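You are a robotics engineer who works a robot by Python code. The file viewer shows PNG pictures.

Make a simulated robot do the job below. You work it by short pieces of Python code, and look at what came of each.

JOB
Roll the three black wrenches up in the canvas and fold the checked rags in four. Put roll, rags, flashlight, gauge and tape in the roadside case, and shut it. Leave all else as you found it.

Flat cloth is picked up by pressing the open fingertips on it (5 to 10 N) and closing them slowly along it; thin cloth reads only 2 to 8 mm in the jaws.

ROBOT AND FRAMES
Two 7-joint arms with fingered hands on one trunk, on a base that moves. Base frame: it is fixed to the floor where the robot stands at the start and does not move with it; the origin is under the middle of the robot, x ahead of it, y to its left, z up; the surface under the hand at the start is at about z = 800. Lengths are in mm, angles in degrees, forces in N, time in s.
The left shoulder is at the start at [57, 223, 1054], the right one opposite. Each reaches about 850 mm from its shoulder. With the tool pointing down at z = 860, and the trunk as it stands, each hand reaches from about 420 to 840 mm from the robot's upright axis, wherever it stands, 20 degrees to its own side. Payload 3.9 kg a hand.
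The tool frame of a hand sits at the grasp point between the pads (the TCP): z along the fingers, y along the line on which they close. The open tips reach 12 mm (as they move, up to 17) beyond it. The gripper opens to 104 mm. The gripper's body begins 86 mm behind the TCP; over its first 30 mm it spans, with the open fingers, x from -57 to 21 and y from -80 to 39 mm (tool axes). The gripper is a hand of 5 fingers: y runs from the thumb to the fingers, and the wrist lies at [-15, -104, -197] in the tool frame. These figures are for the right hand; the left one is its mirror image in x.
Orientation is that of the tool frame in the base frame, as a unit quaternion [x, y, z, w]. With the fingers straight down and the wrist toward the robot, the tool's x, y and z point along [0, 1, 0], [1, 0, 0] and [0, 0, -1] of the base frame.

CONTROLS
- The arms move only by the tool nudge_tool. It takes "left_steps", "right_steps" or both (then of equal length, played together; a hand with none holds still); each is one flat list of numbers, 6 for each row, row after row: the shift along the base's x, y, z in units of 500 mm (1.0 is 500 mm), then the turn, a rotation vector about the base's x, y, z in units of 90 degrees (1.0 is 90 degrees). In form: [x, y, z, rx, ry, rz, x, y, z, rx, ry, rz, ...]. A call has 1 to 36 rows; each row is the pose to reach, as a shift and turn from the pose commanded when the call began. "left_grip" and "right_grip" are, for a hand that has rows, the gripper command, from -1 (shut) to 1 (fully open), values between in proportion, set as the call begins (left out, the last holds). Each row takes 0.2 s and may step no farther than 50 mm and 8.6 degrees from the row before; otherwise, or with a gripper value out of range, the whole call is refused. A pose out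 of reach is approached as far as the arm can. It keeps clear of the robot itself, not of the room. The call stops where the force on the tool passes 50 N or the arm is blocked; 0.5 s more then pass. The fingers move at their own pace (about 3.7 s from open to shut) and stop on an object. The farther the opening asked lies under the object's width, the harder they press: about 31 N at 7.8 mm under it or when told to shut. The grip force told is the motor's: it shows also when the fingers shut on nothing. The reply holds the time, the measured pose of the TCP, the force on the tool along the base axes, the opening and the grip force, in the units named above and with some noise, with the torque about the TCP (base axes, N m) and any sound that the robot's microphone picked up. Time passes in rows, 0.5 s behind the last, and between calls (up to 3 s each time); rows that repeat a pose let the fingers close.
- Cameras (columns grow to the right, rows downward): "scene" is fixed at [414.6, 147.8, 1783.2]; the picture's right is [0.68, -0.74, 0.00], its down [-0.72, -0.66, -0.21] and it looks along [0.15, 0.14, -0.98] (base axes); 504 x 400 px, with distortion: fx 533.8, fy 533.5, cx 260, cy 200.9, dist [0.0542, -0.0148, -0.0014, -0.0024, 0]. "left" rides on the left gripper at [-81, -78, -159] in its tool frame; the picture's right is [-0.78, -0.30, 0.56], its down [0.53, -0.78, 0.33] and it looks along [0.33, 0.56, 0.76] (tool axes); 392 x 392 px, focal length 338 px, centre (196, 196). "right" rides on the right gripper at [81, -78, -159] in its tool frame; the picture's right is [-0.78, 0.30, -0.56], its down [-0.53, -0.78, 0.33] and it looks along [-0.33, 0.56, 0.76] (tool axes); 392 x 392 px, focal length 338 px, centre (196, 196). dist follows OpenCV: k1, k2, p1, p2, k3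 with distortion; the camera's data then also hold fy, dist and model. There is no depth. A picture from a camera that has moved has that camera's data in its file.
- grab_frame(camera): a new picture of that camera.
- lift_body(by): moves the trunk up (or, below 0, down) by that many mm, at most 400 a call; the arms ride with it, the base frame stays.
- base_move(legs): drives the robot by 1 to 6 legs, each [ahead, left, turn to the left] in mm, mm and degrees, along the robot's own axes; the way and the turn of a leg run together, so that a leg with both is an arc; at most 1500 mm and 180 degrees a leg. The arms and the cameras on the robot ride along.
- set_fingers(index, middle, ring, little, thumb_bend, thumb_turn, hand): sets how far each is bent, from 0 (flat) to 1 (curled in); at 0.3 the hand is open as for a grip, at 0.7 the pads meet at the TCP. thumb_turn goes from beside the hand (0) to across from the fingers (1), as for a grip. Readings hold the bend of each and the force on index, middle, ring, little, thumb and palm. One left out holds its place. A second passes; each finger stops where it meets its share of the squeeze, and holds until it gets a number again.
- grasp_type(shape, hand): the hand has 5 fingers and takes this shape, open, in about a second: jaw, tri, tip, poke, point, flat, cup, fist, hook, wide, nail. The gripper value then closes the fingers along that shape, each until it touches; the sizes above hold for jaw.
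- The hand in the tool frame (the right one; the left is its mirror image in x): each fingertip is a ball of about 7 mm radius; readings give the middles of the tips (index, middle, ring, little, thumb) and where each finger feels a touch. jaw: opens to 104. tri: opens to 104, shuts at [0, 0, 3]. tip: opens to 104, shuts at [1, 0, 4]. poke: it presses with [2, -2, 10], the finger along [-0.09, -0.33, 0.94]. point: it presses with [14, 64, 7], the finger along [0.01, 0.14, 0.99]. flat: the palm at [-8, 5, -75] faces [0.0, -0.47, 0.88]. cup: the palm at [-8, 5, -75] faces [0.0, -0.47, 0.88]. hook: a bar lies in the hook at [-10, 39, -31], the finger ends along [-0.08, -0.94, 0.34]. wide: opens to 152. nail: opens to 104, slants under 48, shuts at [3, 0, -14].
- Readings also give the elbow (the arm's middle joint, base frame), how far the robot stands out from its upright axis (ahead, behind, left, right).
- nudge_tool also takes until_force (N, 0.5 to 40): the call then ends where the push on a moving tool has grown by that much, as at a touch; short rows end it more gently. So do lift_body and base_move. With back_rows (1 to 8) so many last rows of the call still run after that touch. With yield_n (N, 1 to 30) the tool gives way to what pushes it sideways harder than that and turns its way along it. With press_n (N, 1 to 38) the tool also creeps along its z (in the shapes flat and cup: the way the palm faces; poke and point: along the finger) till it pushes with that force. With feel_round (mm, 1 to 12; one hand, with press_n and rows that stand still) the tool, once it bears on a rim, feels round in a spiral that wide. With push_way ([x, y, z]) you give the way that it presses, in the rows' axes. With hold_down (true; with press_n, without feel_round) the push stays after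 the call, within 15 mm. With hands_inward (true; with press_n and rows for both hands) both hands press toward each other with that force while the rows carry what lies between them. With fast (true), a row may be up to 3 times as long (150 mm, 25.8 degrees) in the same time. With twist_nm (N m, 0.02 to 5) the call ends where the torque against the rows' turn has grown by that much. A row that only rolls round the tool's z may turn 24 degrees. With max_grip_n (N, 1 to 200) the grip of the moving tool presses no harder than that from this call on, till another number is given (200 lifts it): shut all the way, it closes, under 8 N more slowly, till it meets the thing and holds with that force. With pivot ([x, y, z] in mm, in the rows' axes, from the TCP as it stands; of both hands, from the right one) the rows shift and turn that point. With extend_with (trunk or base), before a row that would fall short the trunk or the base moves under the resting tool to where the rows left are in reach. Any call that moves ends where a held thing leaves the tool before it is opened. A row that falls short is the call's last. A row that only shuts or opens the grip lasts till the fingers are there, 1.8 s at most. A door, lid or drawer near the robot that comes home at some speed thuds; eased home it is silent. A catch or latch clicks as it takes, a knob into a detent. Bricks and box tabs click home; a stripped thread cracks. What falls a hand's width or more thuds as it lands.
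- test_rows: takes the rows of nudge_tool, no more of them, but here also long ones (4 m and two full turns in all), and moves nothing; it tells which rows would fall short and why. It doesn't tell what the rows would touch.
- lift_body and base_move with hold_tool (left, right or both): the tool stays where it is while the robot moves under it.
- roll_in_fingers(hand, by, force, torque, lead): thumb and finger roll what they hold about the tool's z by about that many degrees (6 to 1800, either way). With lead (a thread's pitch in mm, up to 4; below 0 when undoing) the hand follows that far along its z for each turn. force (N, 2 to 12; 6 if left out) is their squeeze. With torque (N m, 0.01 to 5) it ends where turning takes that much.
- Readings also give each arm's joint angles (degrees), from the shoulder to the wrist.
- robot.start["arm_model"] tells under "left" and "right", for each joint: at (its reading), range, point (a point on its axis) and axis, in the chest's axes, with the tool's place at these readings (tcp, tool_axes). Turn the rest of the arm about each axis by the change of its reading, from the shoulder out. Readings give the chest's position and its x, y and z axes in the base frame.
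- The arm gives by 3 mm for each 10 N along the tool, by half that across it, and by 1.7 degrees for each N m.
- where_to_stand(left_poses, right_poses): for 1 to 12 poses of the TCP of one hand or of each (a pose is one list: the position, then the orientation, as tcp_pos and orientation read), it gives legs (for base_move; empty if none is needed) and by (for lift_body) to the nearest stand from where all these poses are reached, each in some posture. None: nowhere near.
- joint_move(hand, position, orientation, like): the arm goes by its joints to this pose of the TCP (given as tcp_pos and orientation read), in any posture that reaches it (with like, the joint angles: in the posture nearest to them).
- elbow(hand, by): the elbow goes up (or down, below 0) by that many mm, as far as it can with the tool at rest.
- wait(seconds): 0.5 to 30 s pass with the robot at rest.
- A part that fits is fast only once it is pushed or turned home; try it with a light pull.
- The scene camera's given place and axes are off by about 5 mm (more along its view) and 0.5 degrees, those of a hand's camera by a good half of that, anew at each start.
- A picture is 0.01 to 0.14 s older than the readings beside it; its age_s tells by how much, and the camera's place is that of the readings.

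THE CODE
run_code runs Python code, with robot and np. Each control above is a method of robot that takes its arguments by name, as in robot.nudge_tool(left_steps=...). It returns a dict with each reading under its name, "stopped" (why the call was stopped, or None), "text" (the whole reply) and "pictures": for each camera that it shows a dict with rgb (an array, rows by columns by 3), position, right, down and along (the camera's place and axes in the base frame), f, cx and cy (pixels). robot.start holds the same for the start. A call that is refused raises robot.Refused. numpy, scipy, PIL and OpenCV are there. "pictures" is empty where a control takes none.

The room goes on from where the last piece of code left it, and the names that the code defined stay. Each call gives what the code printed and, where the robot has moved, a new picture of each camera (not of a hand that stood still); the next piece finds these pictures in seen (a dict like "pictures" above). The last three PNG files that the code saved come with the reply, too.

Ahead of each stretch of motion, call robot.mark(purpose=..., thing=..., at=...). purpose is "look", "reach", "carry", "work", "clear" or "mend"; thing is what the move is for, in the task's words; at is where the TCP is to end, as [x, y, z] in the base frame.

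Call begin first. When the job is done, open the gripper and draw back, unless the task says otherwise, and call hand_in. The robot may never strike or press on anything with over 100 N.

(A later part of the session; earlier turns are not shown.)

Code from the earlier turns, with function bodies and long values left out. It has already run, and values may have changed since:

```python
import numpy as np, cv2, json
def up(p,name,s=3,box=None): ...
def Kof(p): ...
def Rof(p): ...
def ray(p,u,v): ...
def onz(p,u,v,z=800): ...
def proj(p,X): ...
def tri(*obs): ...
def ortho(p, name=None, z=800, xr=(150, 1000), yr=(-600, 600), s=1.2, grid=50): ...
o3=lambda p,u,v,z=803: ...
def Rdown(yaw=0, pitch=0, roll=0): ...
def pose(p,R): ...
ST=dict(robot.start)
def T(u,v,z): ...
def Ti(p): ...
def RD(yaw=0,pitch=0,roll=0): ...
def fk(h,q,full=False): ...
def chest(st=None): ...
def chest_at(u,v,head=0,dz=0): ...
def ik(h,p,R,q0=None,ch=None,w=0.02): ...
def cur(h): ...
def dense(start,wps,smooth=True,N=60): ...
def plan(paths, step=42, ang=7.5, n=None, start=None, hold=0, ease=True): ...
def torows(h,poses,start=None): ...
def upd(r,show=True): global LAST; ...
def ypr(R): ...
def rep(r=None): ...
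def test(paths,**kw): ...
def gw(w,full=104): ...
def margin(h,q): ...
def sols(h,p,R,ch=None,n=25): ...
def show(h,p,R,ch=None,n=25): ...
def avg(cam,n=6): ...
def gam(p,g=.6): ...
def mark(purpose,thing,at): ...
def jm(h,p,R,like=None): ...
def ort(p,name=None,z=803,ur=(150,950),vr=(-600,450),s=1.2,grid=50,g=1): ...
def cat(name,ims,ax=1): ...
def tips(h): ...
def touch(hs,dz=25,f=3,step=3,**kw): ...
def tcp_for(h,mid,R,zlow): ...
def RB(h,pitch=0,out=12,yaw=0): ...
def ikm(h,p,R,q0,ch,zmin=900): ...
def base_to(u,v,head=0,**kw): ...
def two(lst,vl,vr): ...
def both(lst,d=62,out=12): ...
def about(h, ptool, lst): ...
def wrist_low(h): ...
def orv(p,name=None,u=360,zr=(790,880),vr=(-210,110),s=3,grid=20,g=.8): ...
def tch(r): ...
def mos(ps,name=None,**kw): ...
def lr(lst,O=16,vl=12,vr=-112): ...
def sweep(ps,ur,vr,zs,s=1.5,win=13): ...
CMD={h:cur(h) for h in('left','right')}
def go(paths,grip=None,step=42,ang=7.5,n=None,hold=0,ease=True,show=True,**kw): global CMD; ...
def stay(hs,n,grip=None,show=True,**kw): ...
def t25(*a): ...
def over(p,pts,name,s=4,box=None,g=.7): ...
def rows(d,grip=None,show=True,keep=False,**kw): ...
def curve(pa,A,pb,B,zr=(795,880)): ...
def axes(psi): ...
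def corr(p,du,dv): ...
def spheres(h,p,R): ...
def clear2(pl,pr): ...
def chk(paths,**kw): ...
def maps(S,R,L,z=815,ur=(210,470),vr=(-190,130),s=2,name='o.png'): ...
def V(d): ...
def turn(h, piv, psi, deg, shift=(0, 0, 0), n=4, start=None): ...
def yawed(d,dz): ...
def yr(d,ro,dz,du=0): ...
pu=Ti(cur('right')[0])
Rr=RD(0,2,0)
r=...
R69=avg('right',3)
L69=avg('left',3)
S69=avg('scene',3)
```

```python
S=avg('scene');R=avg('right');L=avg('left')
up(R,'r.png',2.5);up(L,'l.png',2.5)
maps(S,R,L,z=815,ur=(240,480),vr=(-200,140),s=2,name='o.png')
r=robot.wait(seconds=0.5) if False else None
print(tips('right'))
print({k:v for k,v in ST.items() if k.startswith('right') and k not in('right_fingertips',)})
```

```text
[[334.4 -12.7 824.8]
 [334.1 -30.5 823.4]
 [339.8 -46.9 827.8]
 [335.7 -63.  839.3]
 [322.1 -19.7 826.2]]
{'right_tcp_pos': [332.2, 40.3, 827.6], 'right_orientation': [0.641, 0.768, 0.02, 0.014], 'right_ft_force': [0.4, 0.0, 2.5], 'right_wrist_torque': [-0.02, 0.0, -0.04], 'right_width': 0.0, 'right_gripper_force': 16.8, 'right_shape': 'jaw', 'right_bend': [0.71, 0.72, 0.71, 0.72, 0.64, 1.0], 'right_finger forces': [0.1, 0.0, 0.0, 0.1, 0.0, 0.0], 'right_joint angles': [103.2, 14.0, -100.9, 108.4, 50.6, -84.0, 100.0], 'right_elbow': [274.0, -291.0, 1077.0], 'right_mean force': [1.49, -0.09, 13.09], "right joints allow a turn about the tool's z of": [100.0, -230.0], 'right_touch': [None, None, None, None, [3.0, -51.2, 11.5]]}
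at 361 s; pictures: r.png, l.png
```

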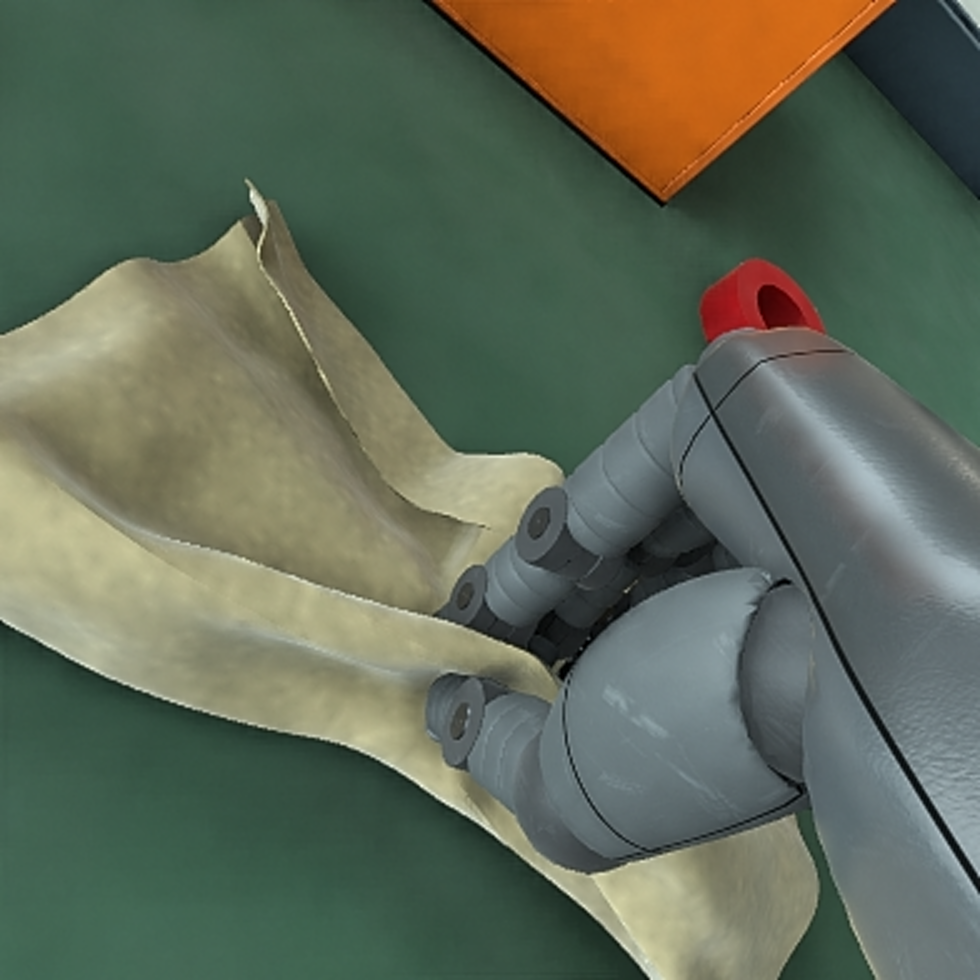

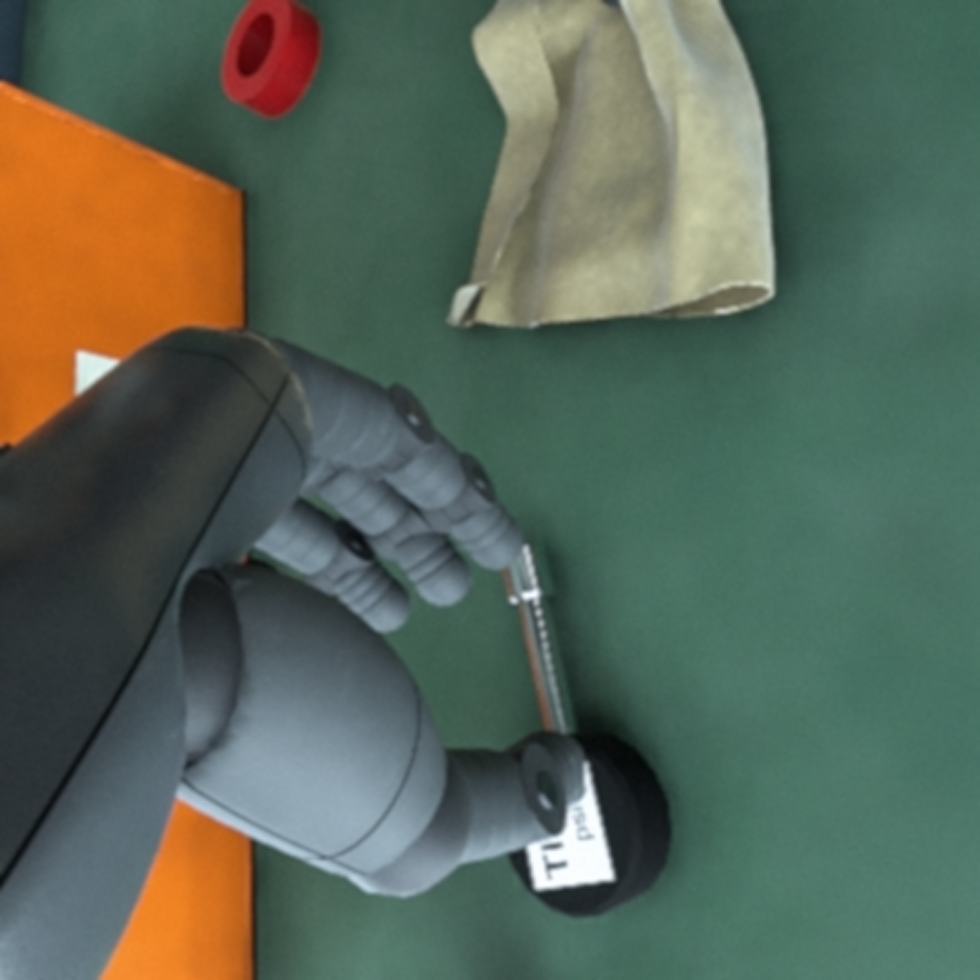

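```python
maps(S,R,L,z=812,ur=(260,460),vr=(-180,130),s=1.6,name='o2.png')
up(S,'s.png',2.2)
import os;print(os.getcwd())
```

```text
/workdir/runs/start0
at 361 s; pictures: o2.png, s.png
```

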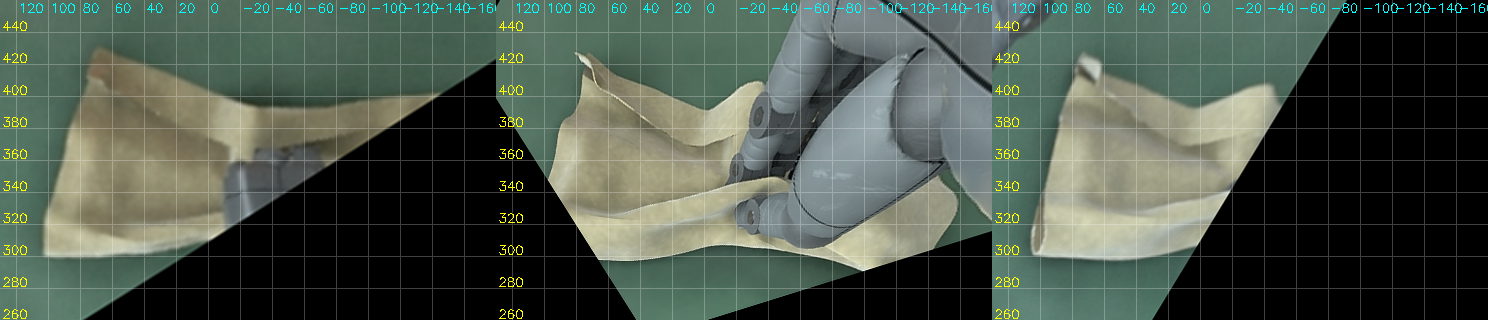

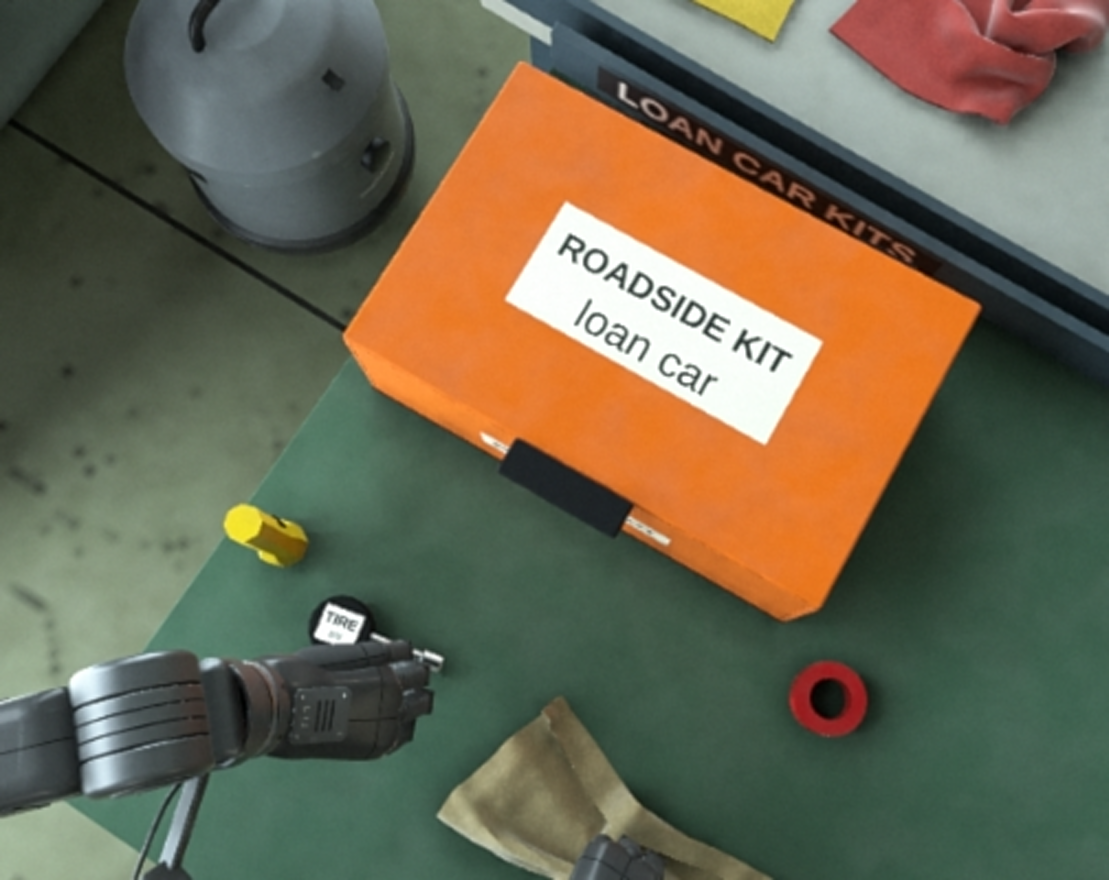

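```python
p0,R0=cur('right')
mark('work','canvas roll',p0+[0,0,60])
r=stay('right',2,-1,max_grip_n=200)
F0=np.array(ST['right_mean force']);print(F0)
CMD['right']=cur('right')
p0,R0=cur('right')
r=rows({'right':[(p0+[0,0,z],R0) for z in (4,10,16,22,27,30,30,30)]},keep=True)
print(ST['right_mean force'],ST['right_wrist_torque'],ST['right_gripper_force'])
R=avg('right',3);L=avg('left',3)
up(R,'r.png',2.5);up(L,'l.png',2.5)
```

```text
t 362.1 stopped: None
  L uvz [345.6 200.8 890.3] ypr [-65.1  -8.    9.9] F [-0.9, 1.0, 0.1] w 39.7 g 0.0 ff [0.0, 0.0, 0.1, 0.0, 0.0, 0.0]
  R uvz [333.5 -20.  827.9] ypr [0.  2.8 0.2] F [0.0, -0.5, 3.4] w 0.0 g 24.3 ff [0.0, 0.0, 0.0, 0.0, 0.1, 0.0]
   ["right joints allow a turn about the tool's z of: [100.0, -230.0]"]
[ 0.2 -0.3  3. ]
t 363.9 stopped: None
  L uvz [345.7 200.9 890.2] ypr [-65.1  -8.    9.9] F [-0.8, 0.9, 0.1] w 39.7 g 0.0 ff [0.0, 0.1, 0.1, 0.1, 0.0, 0.0]
  R uvz [333.3 -19.6 856.6] ypr [0.  2.8 0.2] F [0.0, -0.1, -2.8] w 0.0 g 31.2 ff [0.1, 0.0, 0.1, 0.0, 0.1, 0.0]
   ["right joints allow a turn about the tool's z of: [100.0, -230.0]"]
[0.1, 0.03, -2.83] [0.03, -0.02, -0.01] 31.2
at 364 s; pictures: scene, right, r.png, l.png
```

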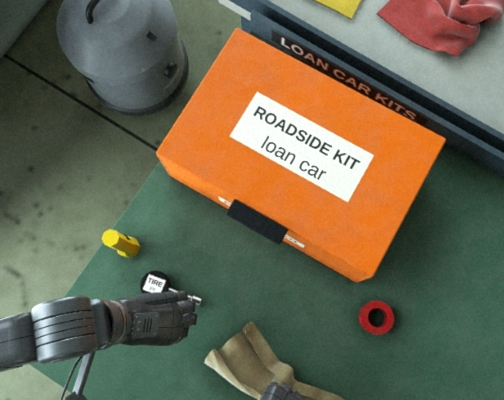

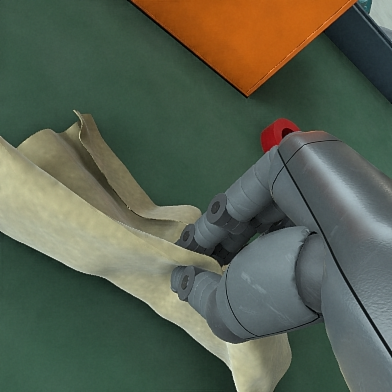

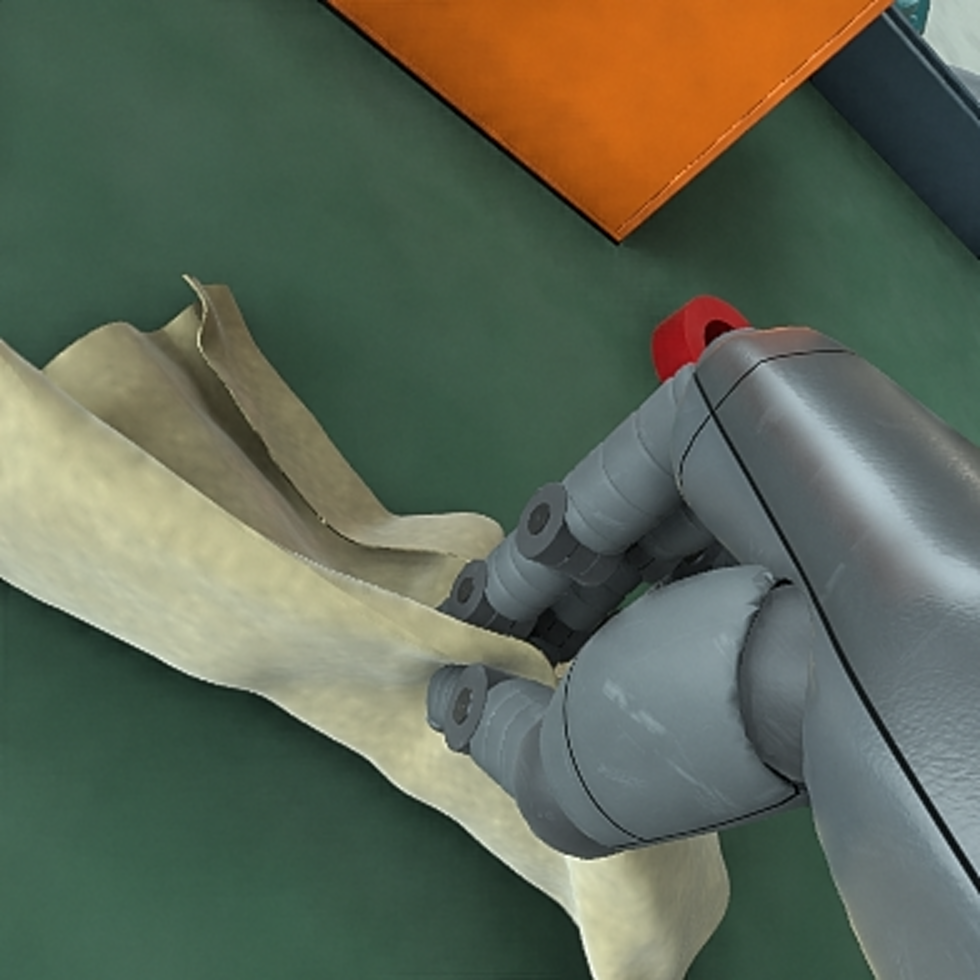

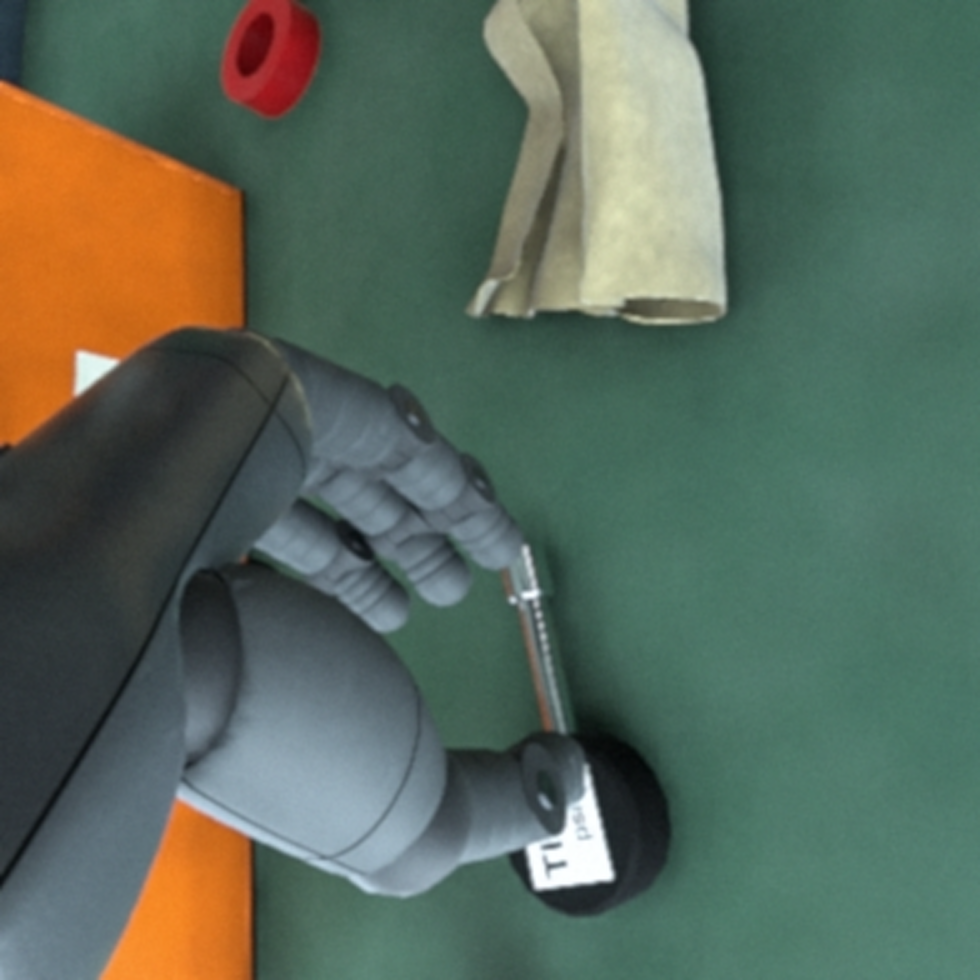

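```python
r=rows({'right':[(p0+[0,0,z],R0) for z in (35,42,49,54,56,56,56)]},keep=True)
print(ST['right_mean force'],ST['right_wrist_torque'],ST['right_gripper_force'])
R=avg('right',3);L=avg('left',3);S=avg('scene',3)
up(R,'r.png',2.5);up(L,'l.png',4,(160,0,340,160));up(S,'s.png',4,(170,280,400,400))
```

```text
t 365.9 stopped: None
  L uvz [345.9 200.9 889.8] ypr [-65.1  -8.    9.9] F [-0.7, 0.9, 0.0] w 39.7 g 0.0 ff [0.0, 0.0, 0.1, 0.0, 0.0, 0.0]
  R uvz [333.6 -19.9 882.5] ypr [0.  2.8 0.2] F [-0.2, 0.1, -4.1] w 0.0 g 30.9 ff [0.0, 0.0, 0.0, 0.0, 0.0, 0.0]
   ["right joints allow a turn about the tool's z of: [110.0, -230.0]"]
[-0.08, 0.04, -4.05] [0.03, -0.03, -0.02] 30.9
at 366 s; pictures: scene, right, r.png, l.png, s.png
```

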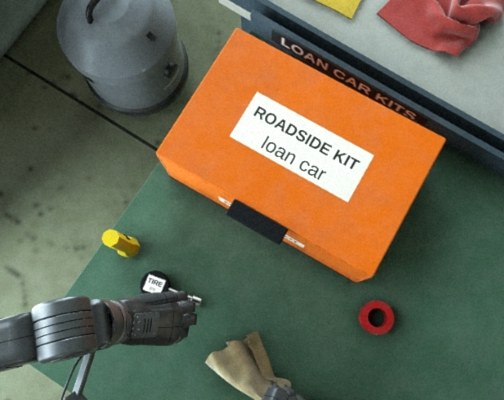

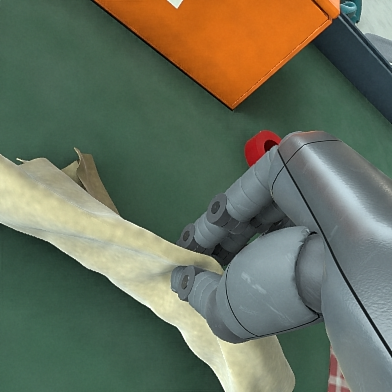

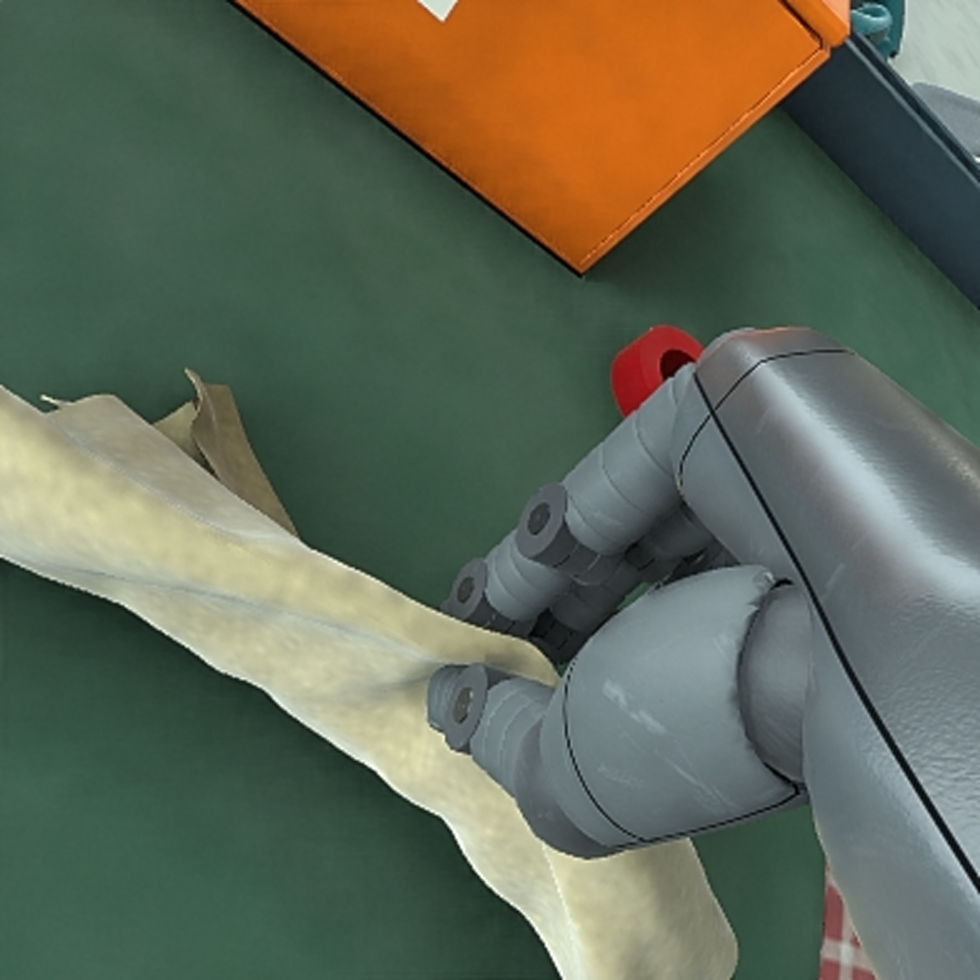

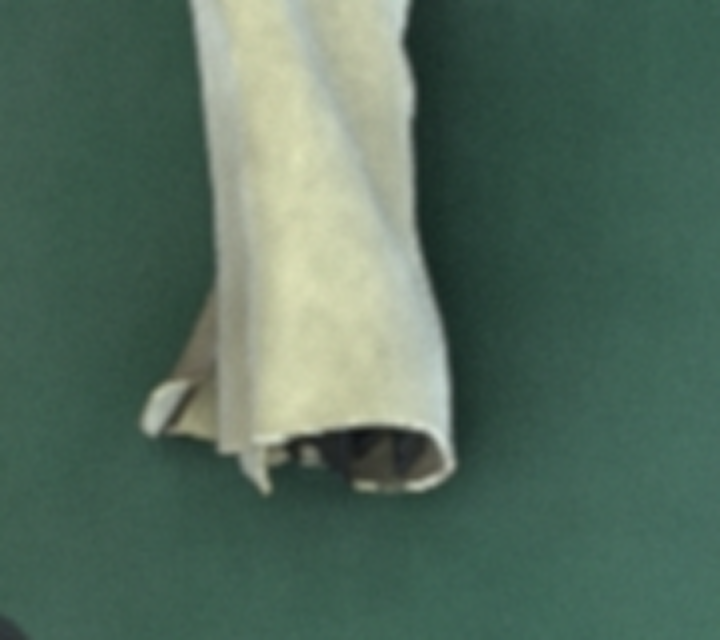

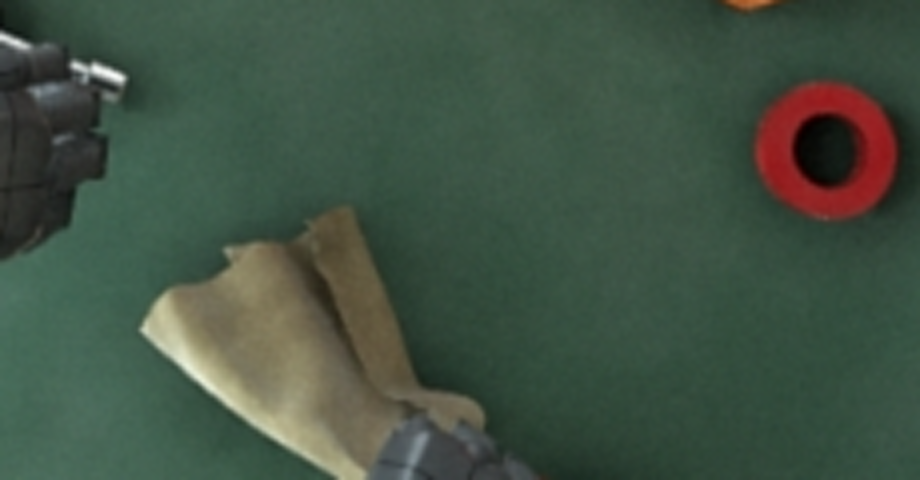

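```python
S=avg('scene',6);L=avg('left',8);R=avg('right',4)
up(L,'l.png',8,(180,60,300,140))
maps(S,R,L,z=840,ur=(260,460),vr=(-180,130),s=1.6,name='o2.png')
```

```text
at 366 s; pictures: l.png, o2.png
```

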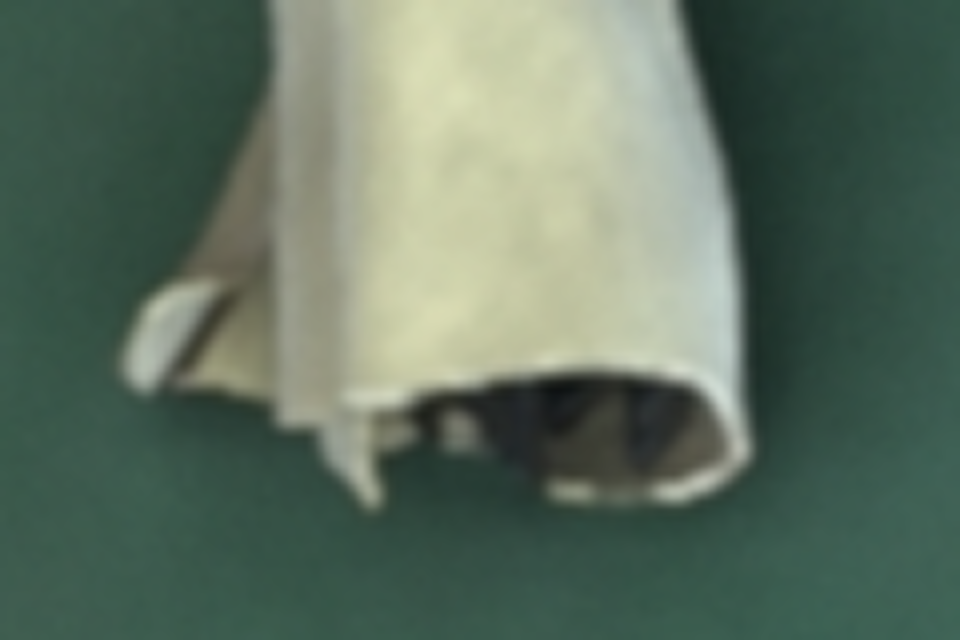

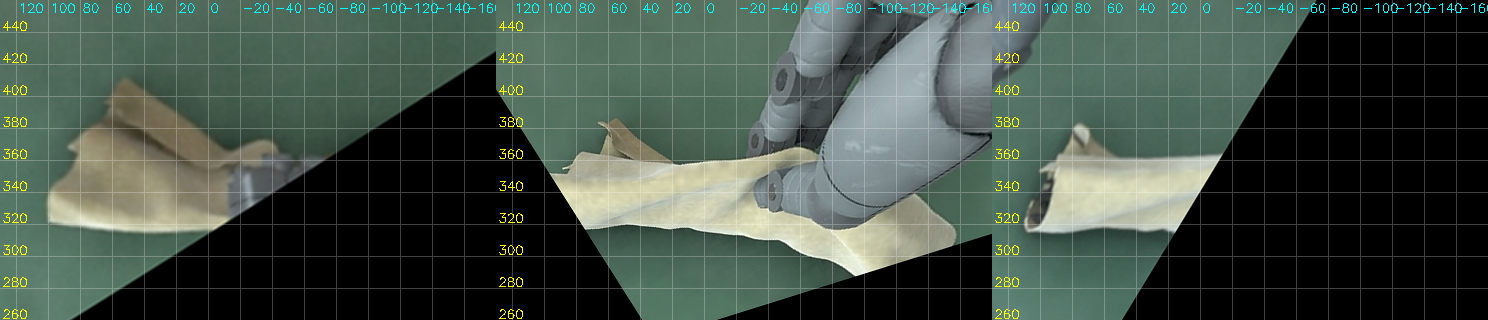

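```python
def tr(*a):
    X,e=tri(*a);return Ti(X).round(1),e
Sc=corr(S,5,-8)
print('pointed',tr((L,226.5,122.9),(R,45/2.5-.3,397/2.5-.3),(Sc,227,342)))
print('tail corner',tr((L,180+140/8,60+388/8),(R,187/2.5-.3,371/2.5-.3),(Sc,170+308/4,280+222/4)))
print('near side left end',tr((L,180+748/8,60+455/8),(Sc,170+141/4,280+330/4)))
print('outer far ridge end',tr((L,180+280/8,60+425/8),(R,112/2.5,397/2.5)))
up(R,'r.png',6,(0,120,160,260))
up(S,'s.png',8,(190,315,310,400))
```

```text
pointed (array([367.2,  88.4, 817.8]), [0.5, 2.4, 2.8])
tail corner (array([396.1,  64.7, 819.3]), [1.4, 1.6, 2.8])
near side left end (array([320.7,  99.7, 825. ]), [1.6, 1.6])
outer far ridge end (array([376.5,  77.5, 819.9]), [0.3, 0.3])
at 366 s; pictures: r.png, s.png
```

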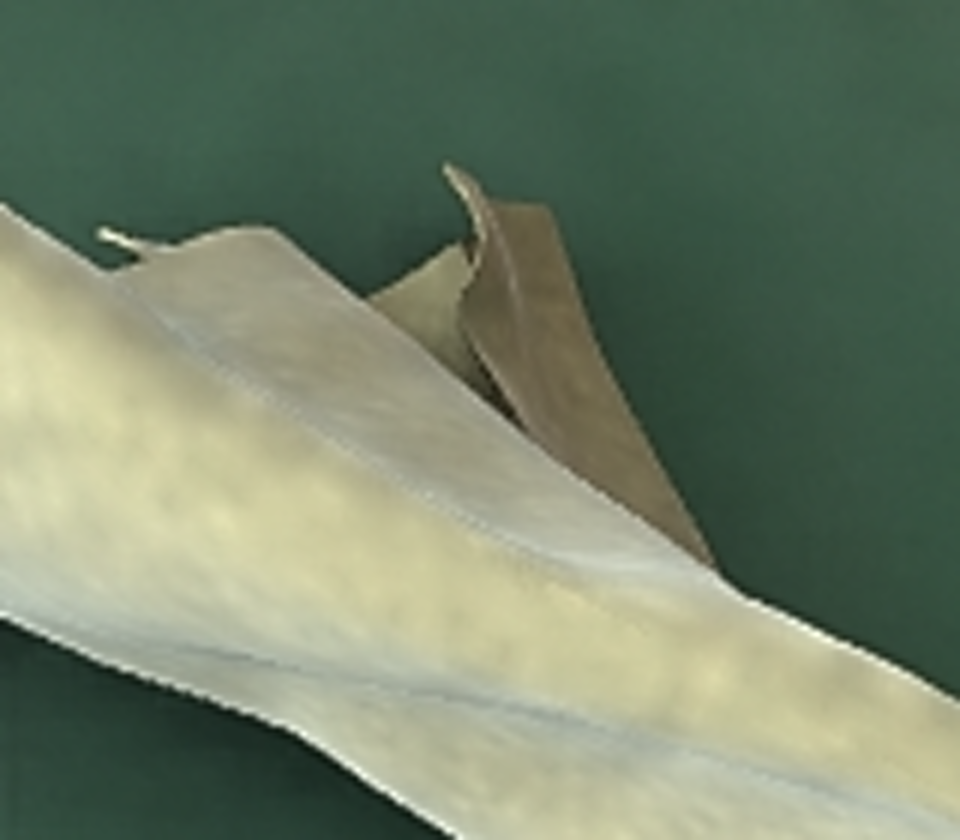

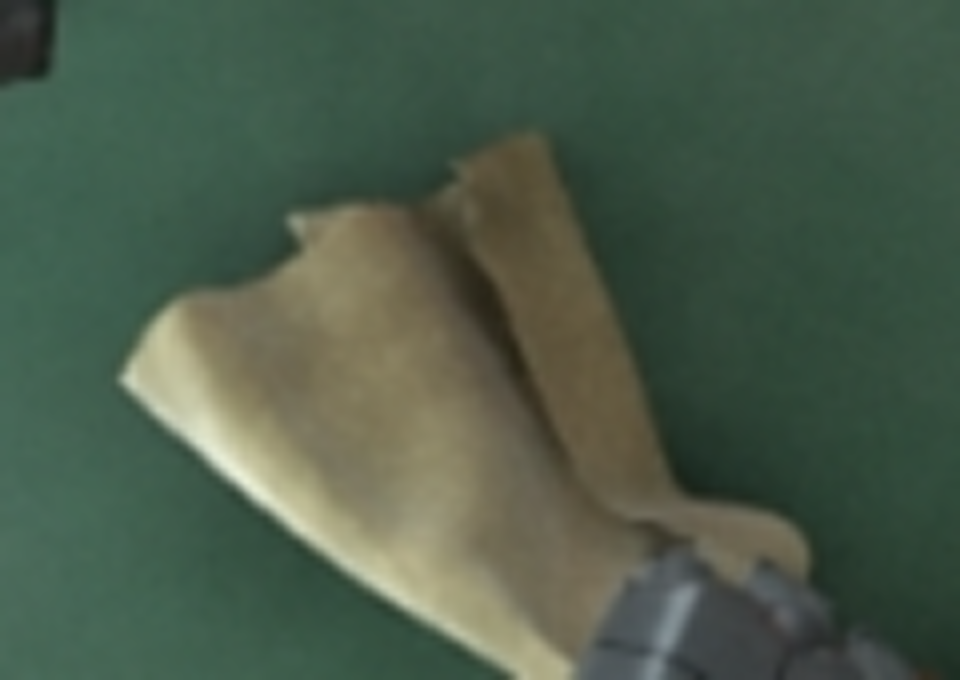

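```python
path=[(T(338,-20,900),RD(0,2,0)),(T(365,-20,903),RD(0,0,0)),(T(398,-20,886),RD(0,-4,0)),(T(422,-20,865),RD(0,-9,0))]
path2=[(T(443,-20,853),RD(0,-15,0)),(T(461,-20,838),RD(0,-21,0)),(T(468,-20,828),RD(0,-24,0))]
chk({'right':path+path2},step=14)
```

```text
cam/body clearance [(95, 139), (97, 139), (102, 137), (96, 135), (90, 134), (85, 133), (81, 132), (77, 132), (72, 133), (72, 136), (75, 140), (81, 146), (88, 152), (90, 155)]
14 rows: every row is in reach
at 366 s; pictures: scene
```

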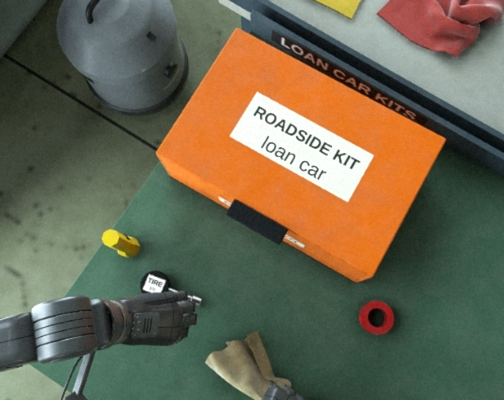

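```python
path=[(T(330,-20,903),RD(0,2,0)),(T(340,-20,911),RD(0,1,0)),(T(365,-20,903),RD(0,-1,0)),(T(392,-20,884),RD(0,-4,0)),(T(412,-20,868),RD(0,-8,0))]
mark('work','canvas roll',T(455,-20,829))
r=go({'right':path},step=11,hold=2)
print(ST['right_mean force'],ST['right_wrist_torque'],ST['right_gripper_force'])
R=avg('right',3);L=avg('left',4);S=avg('scene',3)
up(R,'r.png',2.5);up(L,'l.png',4,(100,0,300,160));up(S,'s.png',4,(190,260,420,400))
```

```text
t 368.9 stopped: None
  L uvz [345.6 200.8 890.1] ypr [-65.1  -8.    9.9] F [-1.1, 1.5, 0.0] w 39.7 g 0.1 ff [0.0, 0.1, 0.1, 0.0, 0.0, 0.0]
  R uvz [412.  -19.9 867.4] ypr [ 0.2 -7.9  0.2] F [0.1, -0.4, -2.5] w 0.0 g 31.1 ff [0.1, 0.0, 0.1, 0.0, 0.1, 0.0]
   ["right joints allow a turn about the tool's z of: [80.0, -110.0]"]
[0.19, -0.29, -2.61] [0.05, -0.04, 0.0] 31.1
at 369 s; pictures: scene, right, r.png, l.png, s.png
```

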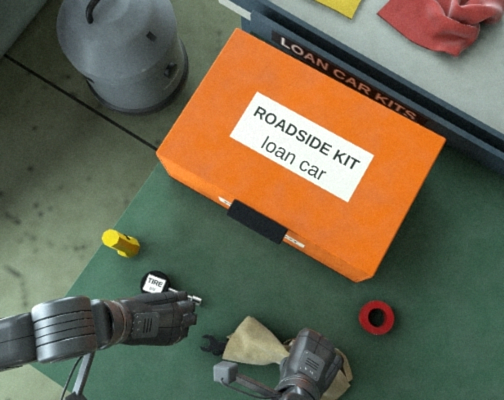

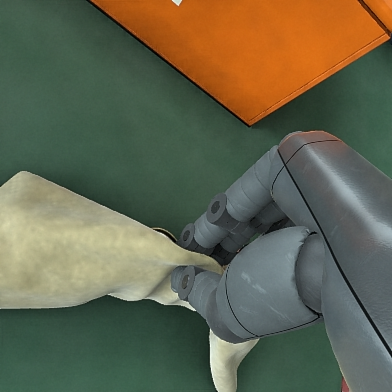

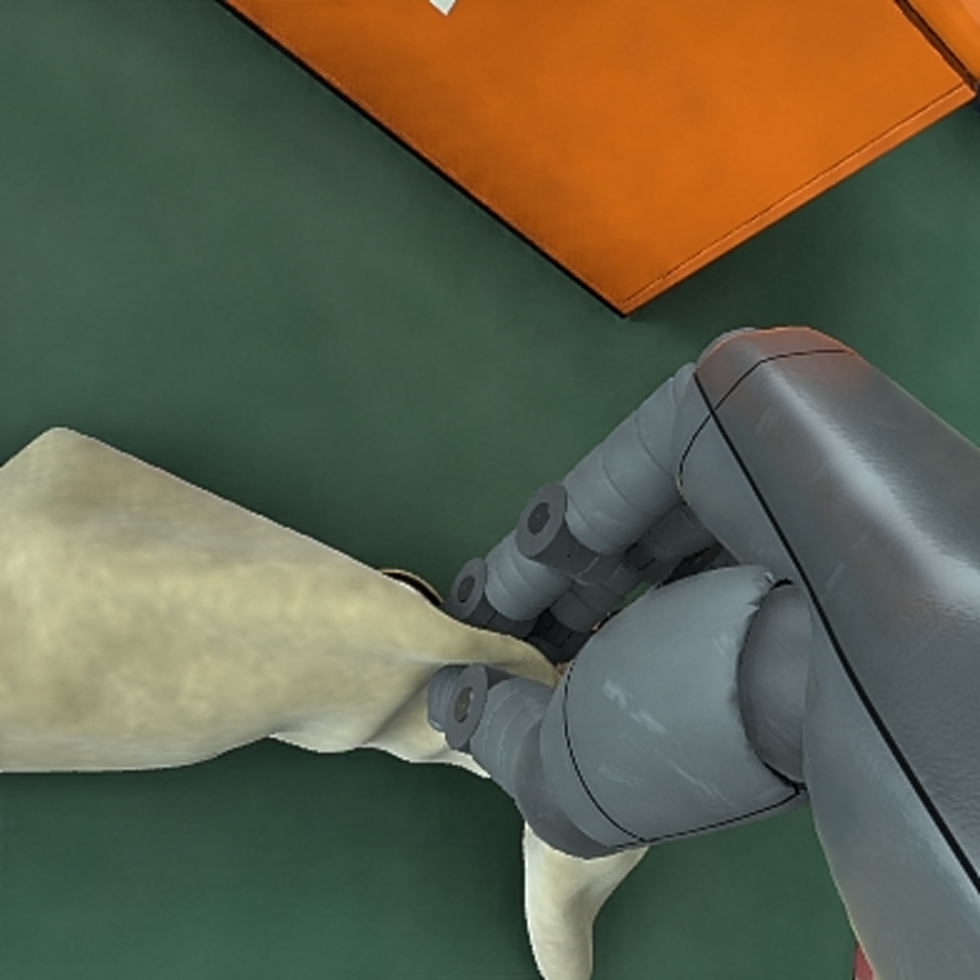

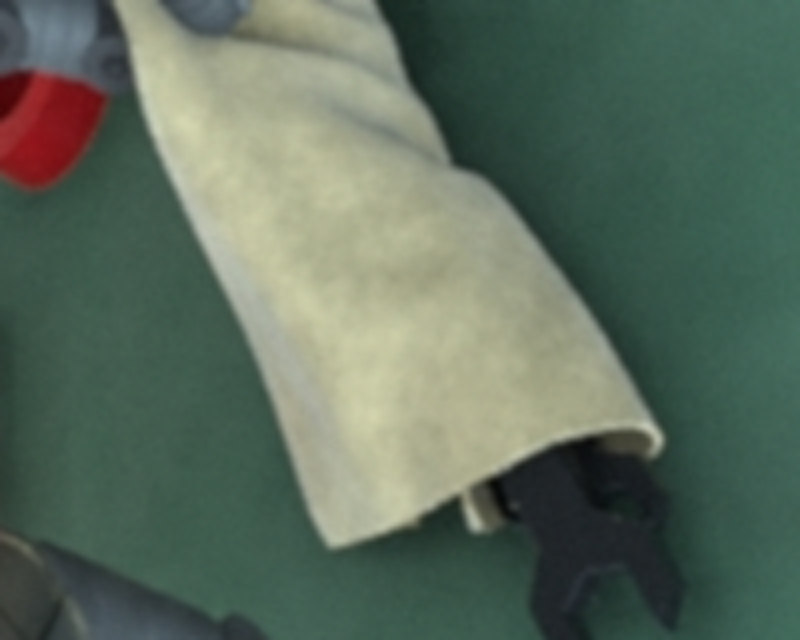

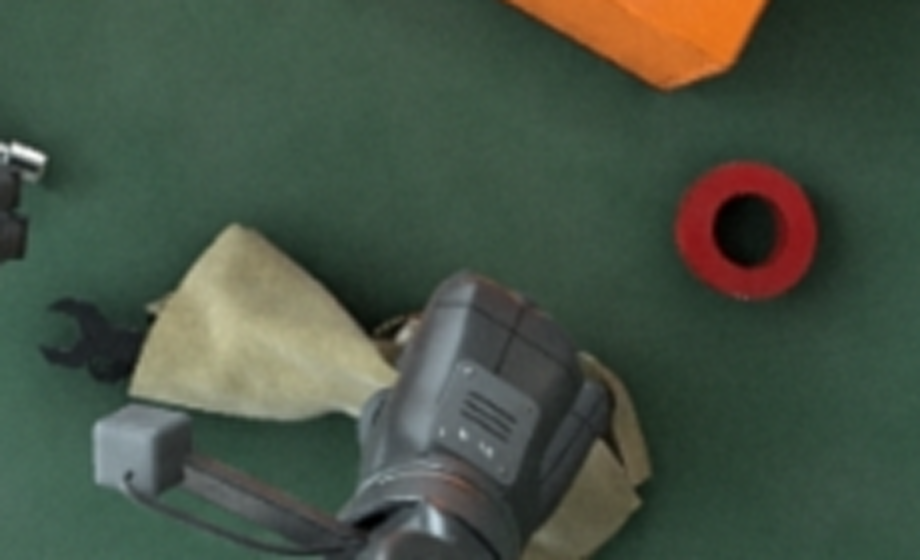

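```python
R70,L70,S70=avg('right',4),avg('left',6),avg('scene',6)
maps(S70,R70,L70,z=810,ur=(300,500),vr=(-160,160),s=1.6,name='o2.png')
up(gam(L70,.6),'l.png',7,(190,80,300,190));up(gam(S70,.6),'s.png',10,(190,310,280,380))
```

```text
at 369 s; pictures: o2.png, l.png, s.png
```

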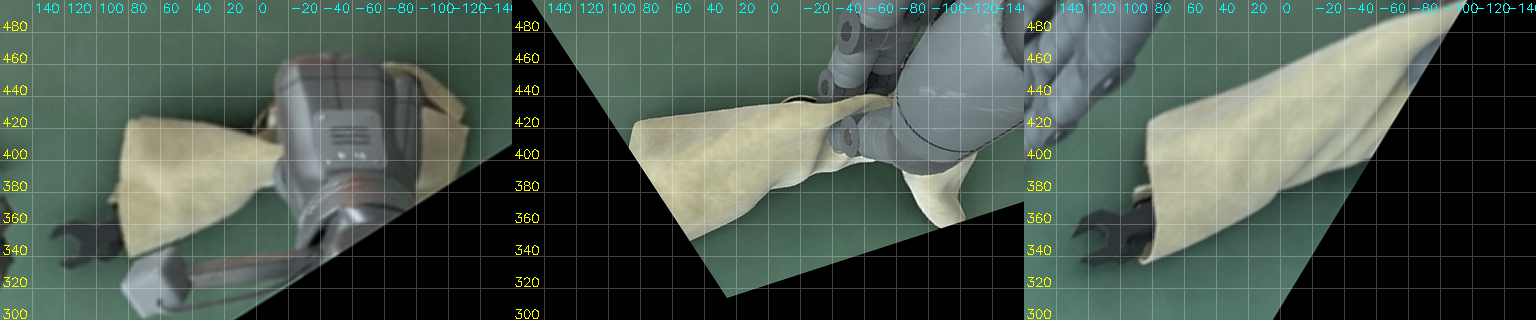

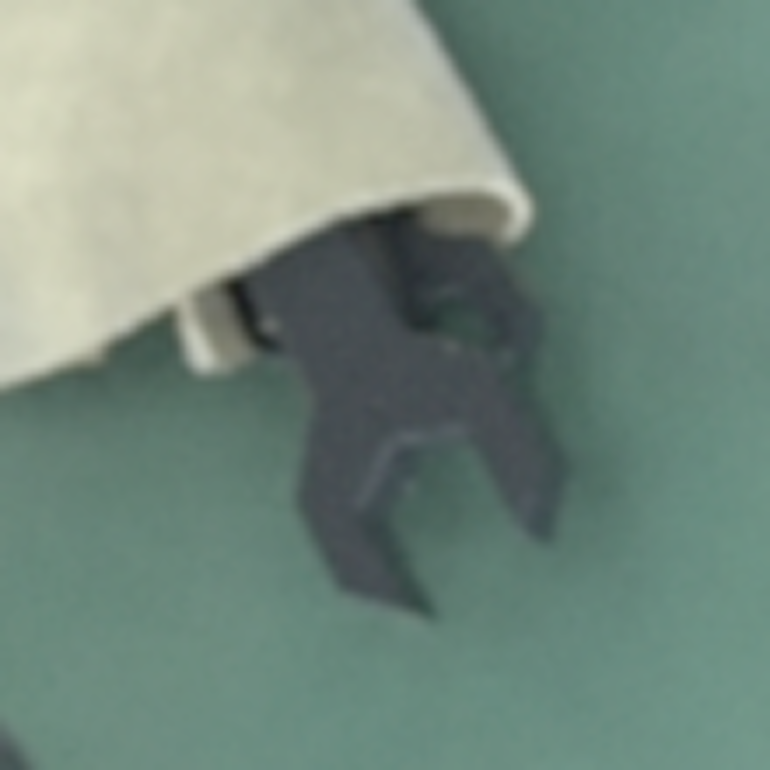

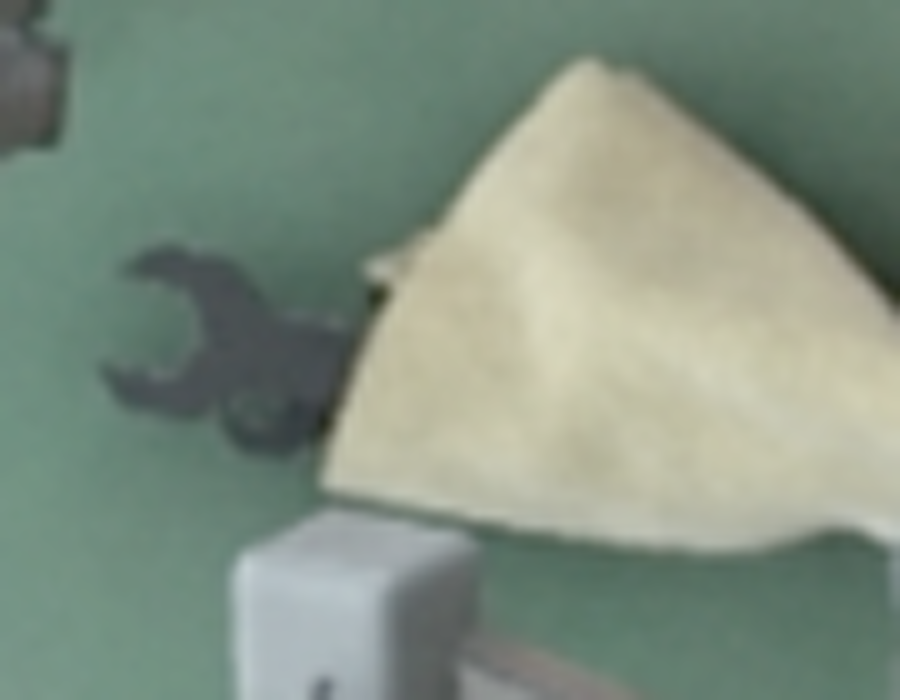

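```python
Sc=corr(S70,5,-8)
print('A',tr((L70,190+433/7-.4,80+615/7-.4),(Sc,190+12.2-.45,310+27-.45)))
print('B',tr((L70,190+545/7-.4,80+542/7-.4),(Sc,190+10.3-.45,310+36.8-.45)))
print('mouth near',tr((L70,190+532/7-.4,80+205/7-.4),(Sc,190+32.2-.45,310+48.6-.45)))
print('inner edge',tr((L70,190+205/7-.4,80+372/7-.4),(Sc,190+36.5-.45,310+26.8-.45)))
for z in (803,808,813): print(z,Ti(onz(L70,190+433/7-.4,80+615/7-.4,z)),Ti(onz(L70,190+545/7-.4,80+542/7-.4,z)),Ti(onz(L70,190+530/7-.4,80+380/7-.4,z)))
ftL=np.array([[-6,59,3],[11,59,4],[28,60,0],[43,57,-19],[0,-60,2.]])
for ro in (-6,0,6):
    for pi in (-4,):
        print(ro,pi,np.round([Ti(RD(-65,pi,ro).apply(x)) for x in ftL],1).tolist())
print(np.array(ST['left_fingertips']))
```

```text
A (array([351.2, 129.1, 810.3]), [0.7, 0.7])
B (array([336.1, 123.3, 810.1]), [1.5, 1.5])
mouth near (array([338.6,  79.4, 800.5]), [0.8, 0.8])
inner edge (array([375.2,  93.5, 817.2]), [1.5, 1.5])
803 [355.6 127.4 803. ] [340.4 122.1 803. ] [340.3 102.4 803. ]
808 [352.9 129.  808. ] [338.  123.9 808. ] [337.9 104.6 808. ]
813 [350.1 130.6 813. ] [335.5 125.6 813. ] [335.4 106.7 813. ]
-6 -4 [[18.7, -56.0, -6.4], [33.9, -48.8, -9.2], [50.1, -42.7, -7.1], [64.8, -34.0, 10.4], [-25.1, 54.5, 2.2]]
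0 -4 [[19.3, -55.7, -7.1], [34.7, -48.4, -8.1], [50.7, -42.4, -4.2], [63.6, -34.6, 15.0], [-25.4, 54.4, 2.2]]
6 -4 [[20.1, -55.4, -7.7], [35.4, -48.1, -6.9], [50.9, -42.3, -1.2], [61.9, -35.3, 19.4], [-25.6, 54.3, 2.2]]
[[ -5.4  27.3   4.7]
 [ 10.6  26.6   4.6]
 [ 27.8  26.5   0.9]
 [ 42.3  29.5 -11.8]
 [  0.  -28.5   2.4]]
at 369 s; pictures: none, as the robot has not moved
```

```python
Rl=RD(-68,-4,-2)
fm=np.array([10.8,47.5,4.6])
pL=T(335.5,146,809.3)-Rl.apply(fm)
pr,Rr=cur('right')
paths={'left':[(pL+[0,0,45],Rl),(pL+[0,0,8],Rl)],'right':[(pr,RD(10,-8,0)),(pr+[0,0,-1],RD(19,-8,0))]}
chk(paths,n=8)
print(Ti(pL))
```

```text
cam/body clearance [(74, 131), (76, 131), (80, 131), (86, 133), (93, 135), (102, 138), (112, 141), (122, 145), (126, 147)]
9 rows: every row is in reach
[308.1 185.7 817.6]
at 369 s; pictures: scene
```

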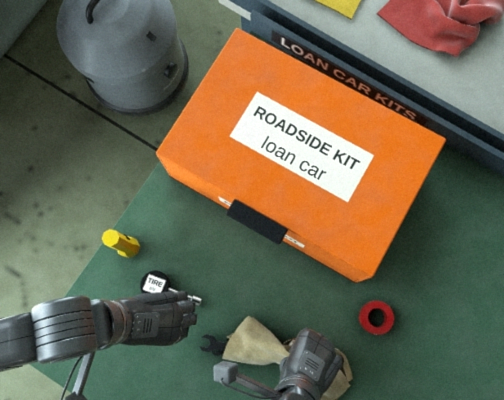

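```python
mark('mend','wrenches',pL)
r=go(paths,grip={'left':gw(80)},n=8)
print(tips('left').round(1))
R=avg('right',3);L=avg('left',4);S=avg('scene',3)
up(R,'r.png',2.5);up(gam(L,.7),'l.png',2.5)
```

```text
t 371.3 stopped: None
  L uvz [308.5 185.5 825.7] ypr [-67.8  -3.9  -2.1] F [-1.0, 0.5, 0.0] w 79.8 g 0.1 ff [0.1, 0.0, 0.0, 0.0, 0.0, 0.0]
  R uvz [412.3 -19.5 866.8] ypr [18.8 -8.2 -0.3] F [-0.3, 0.0, -2.5] w 0.0 g 31.1 ff [0.0, 0.0, 0.0, 0.0, 0.0, 0.0]
   ["left joints allow a turn about the tool's z of: [150.0, -180.0]", "right joints allow a turn about the tool's z of: [90.0, -100.0]"]
[[319.6 139.5 819.3]
 [336.3 146.7 817.7]
 [352.  152.5 820.8]
 [367.8 156.3 836. ]
 [289.9 229.5 826. ]]
at 371 s; pictures: scene, right, left, r.png, l.png
```

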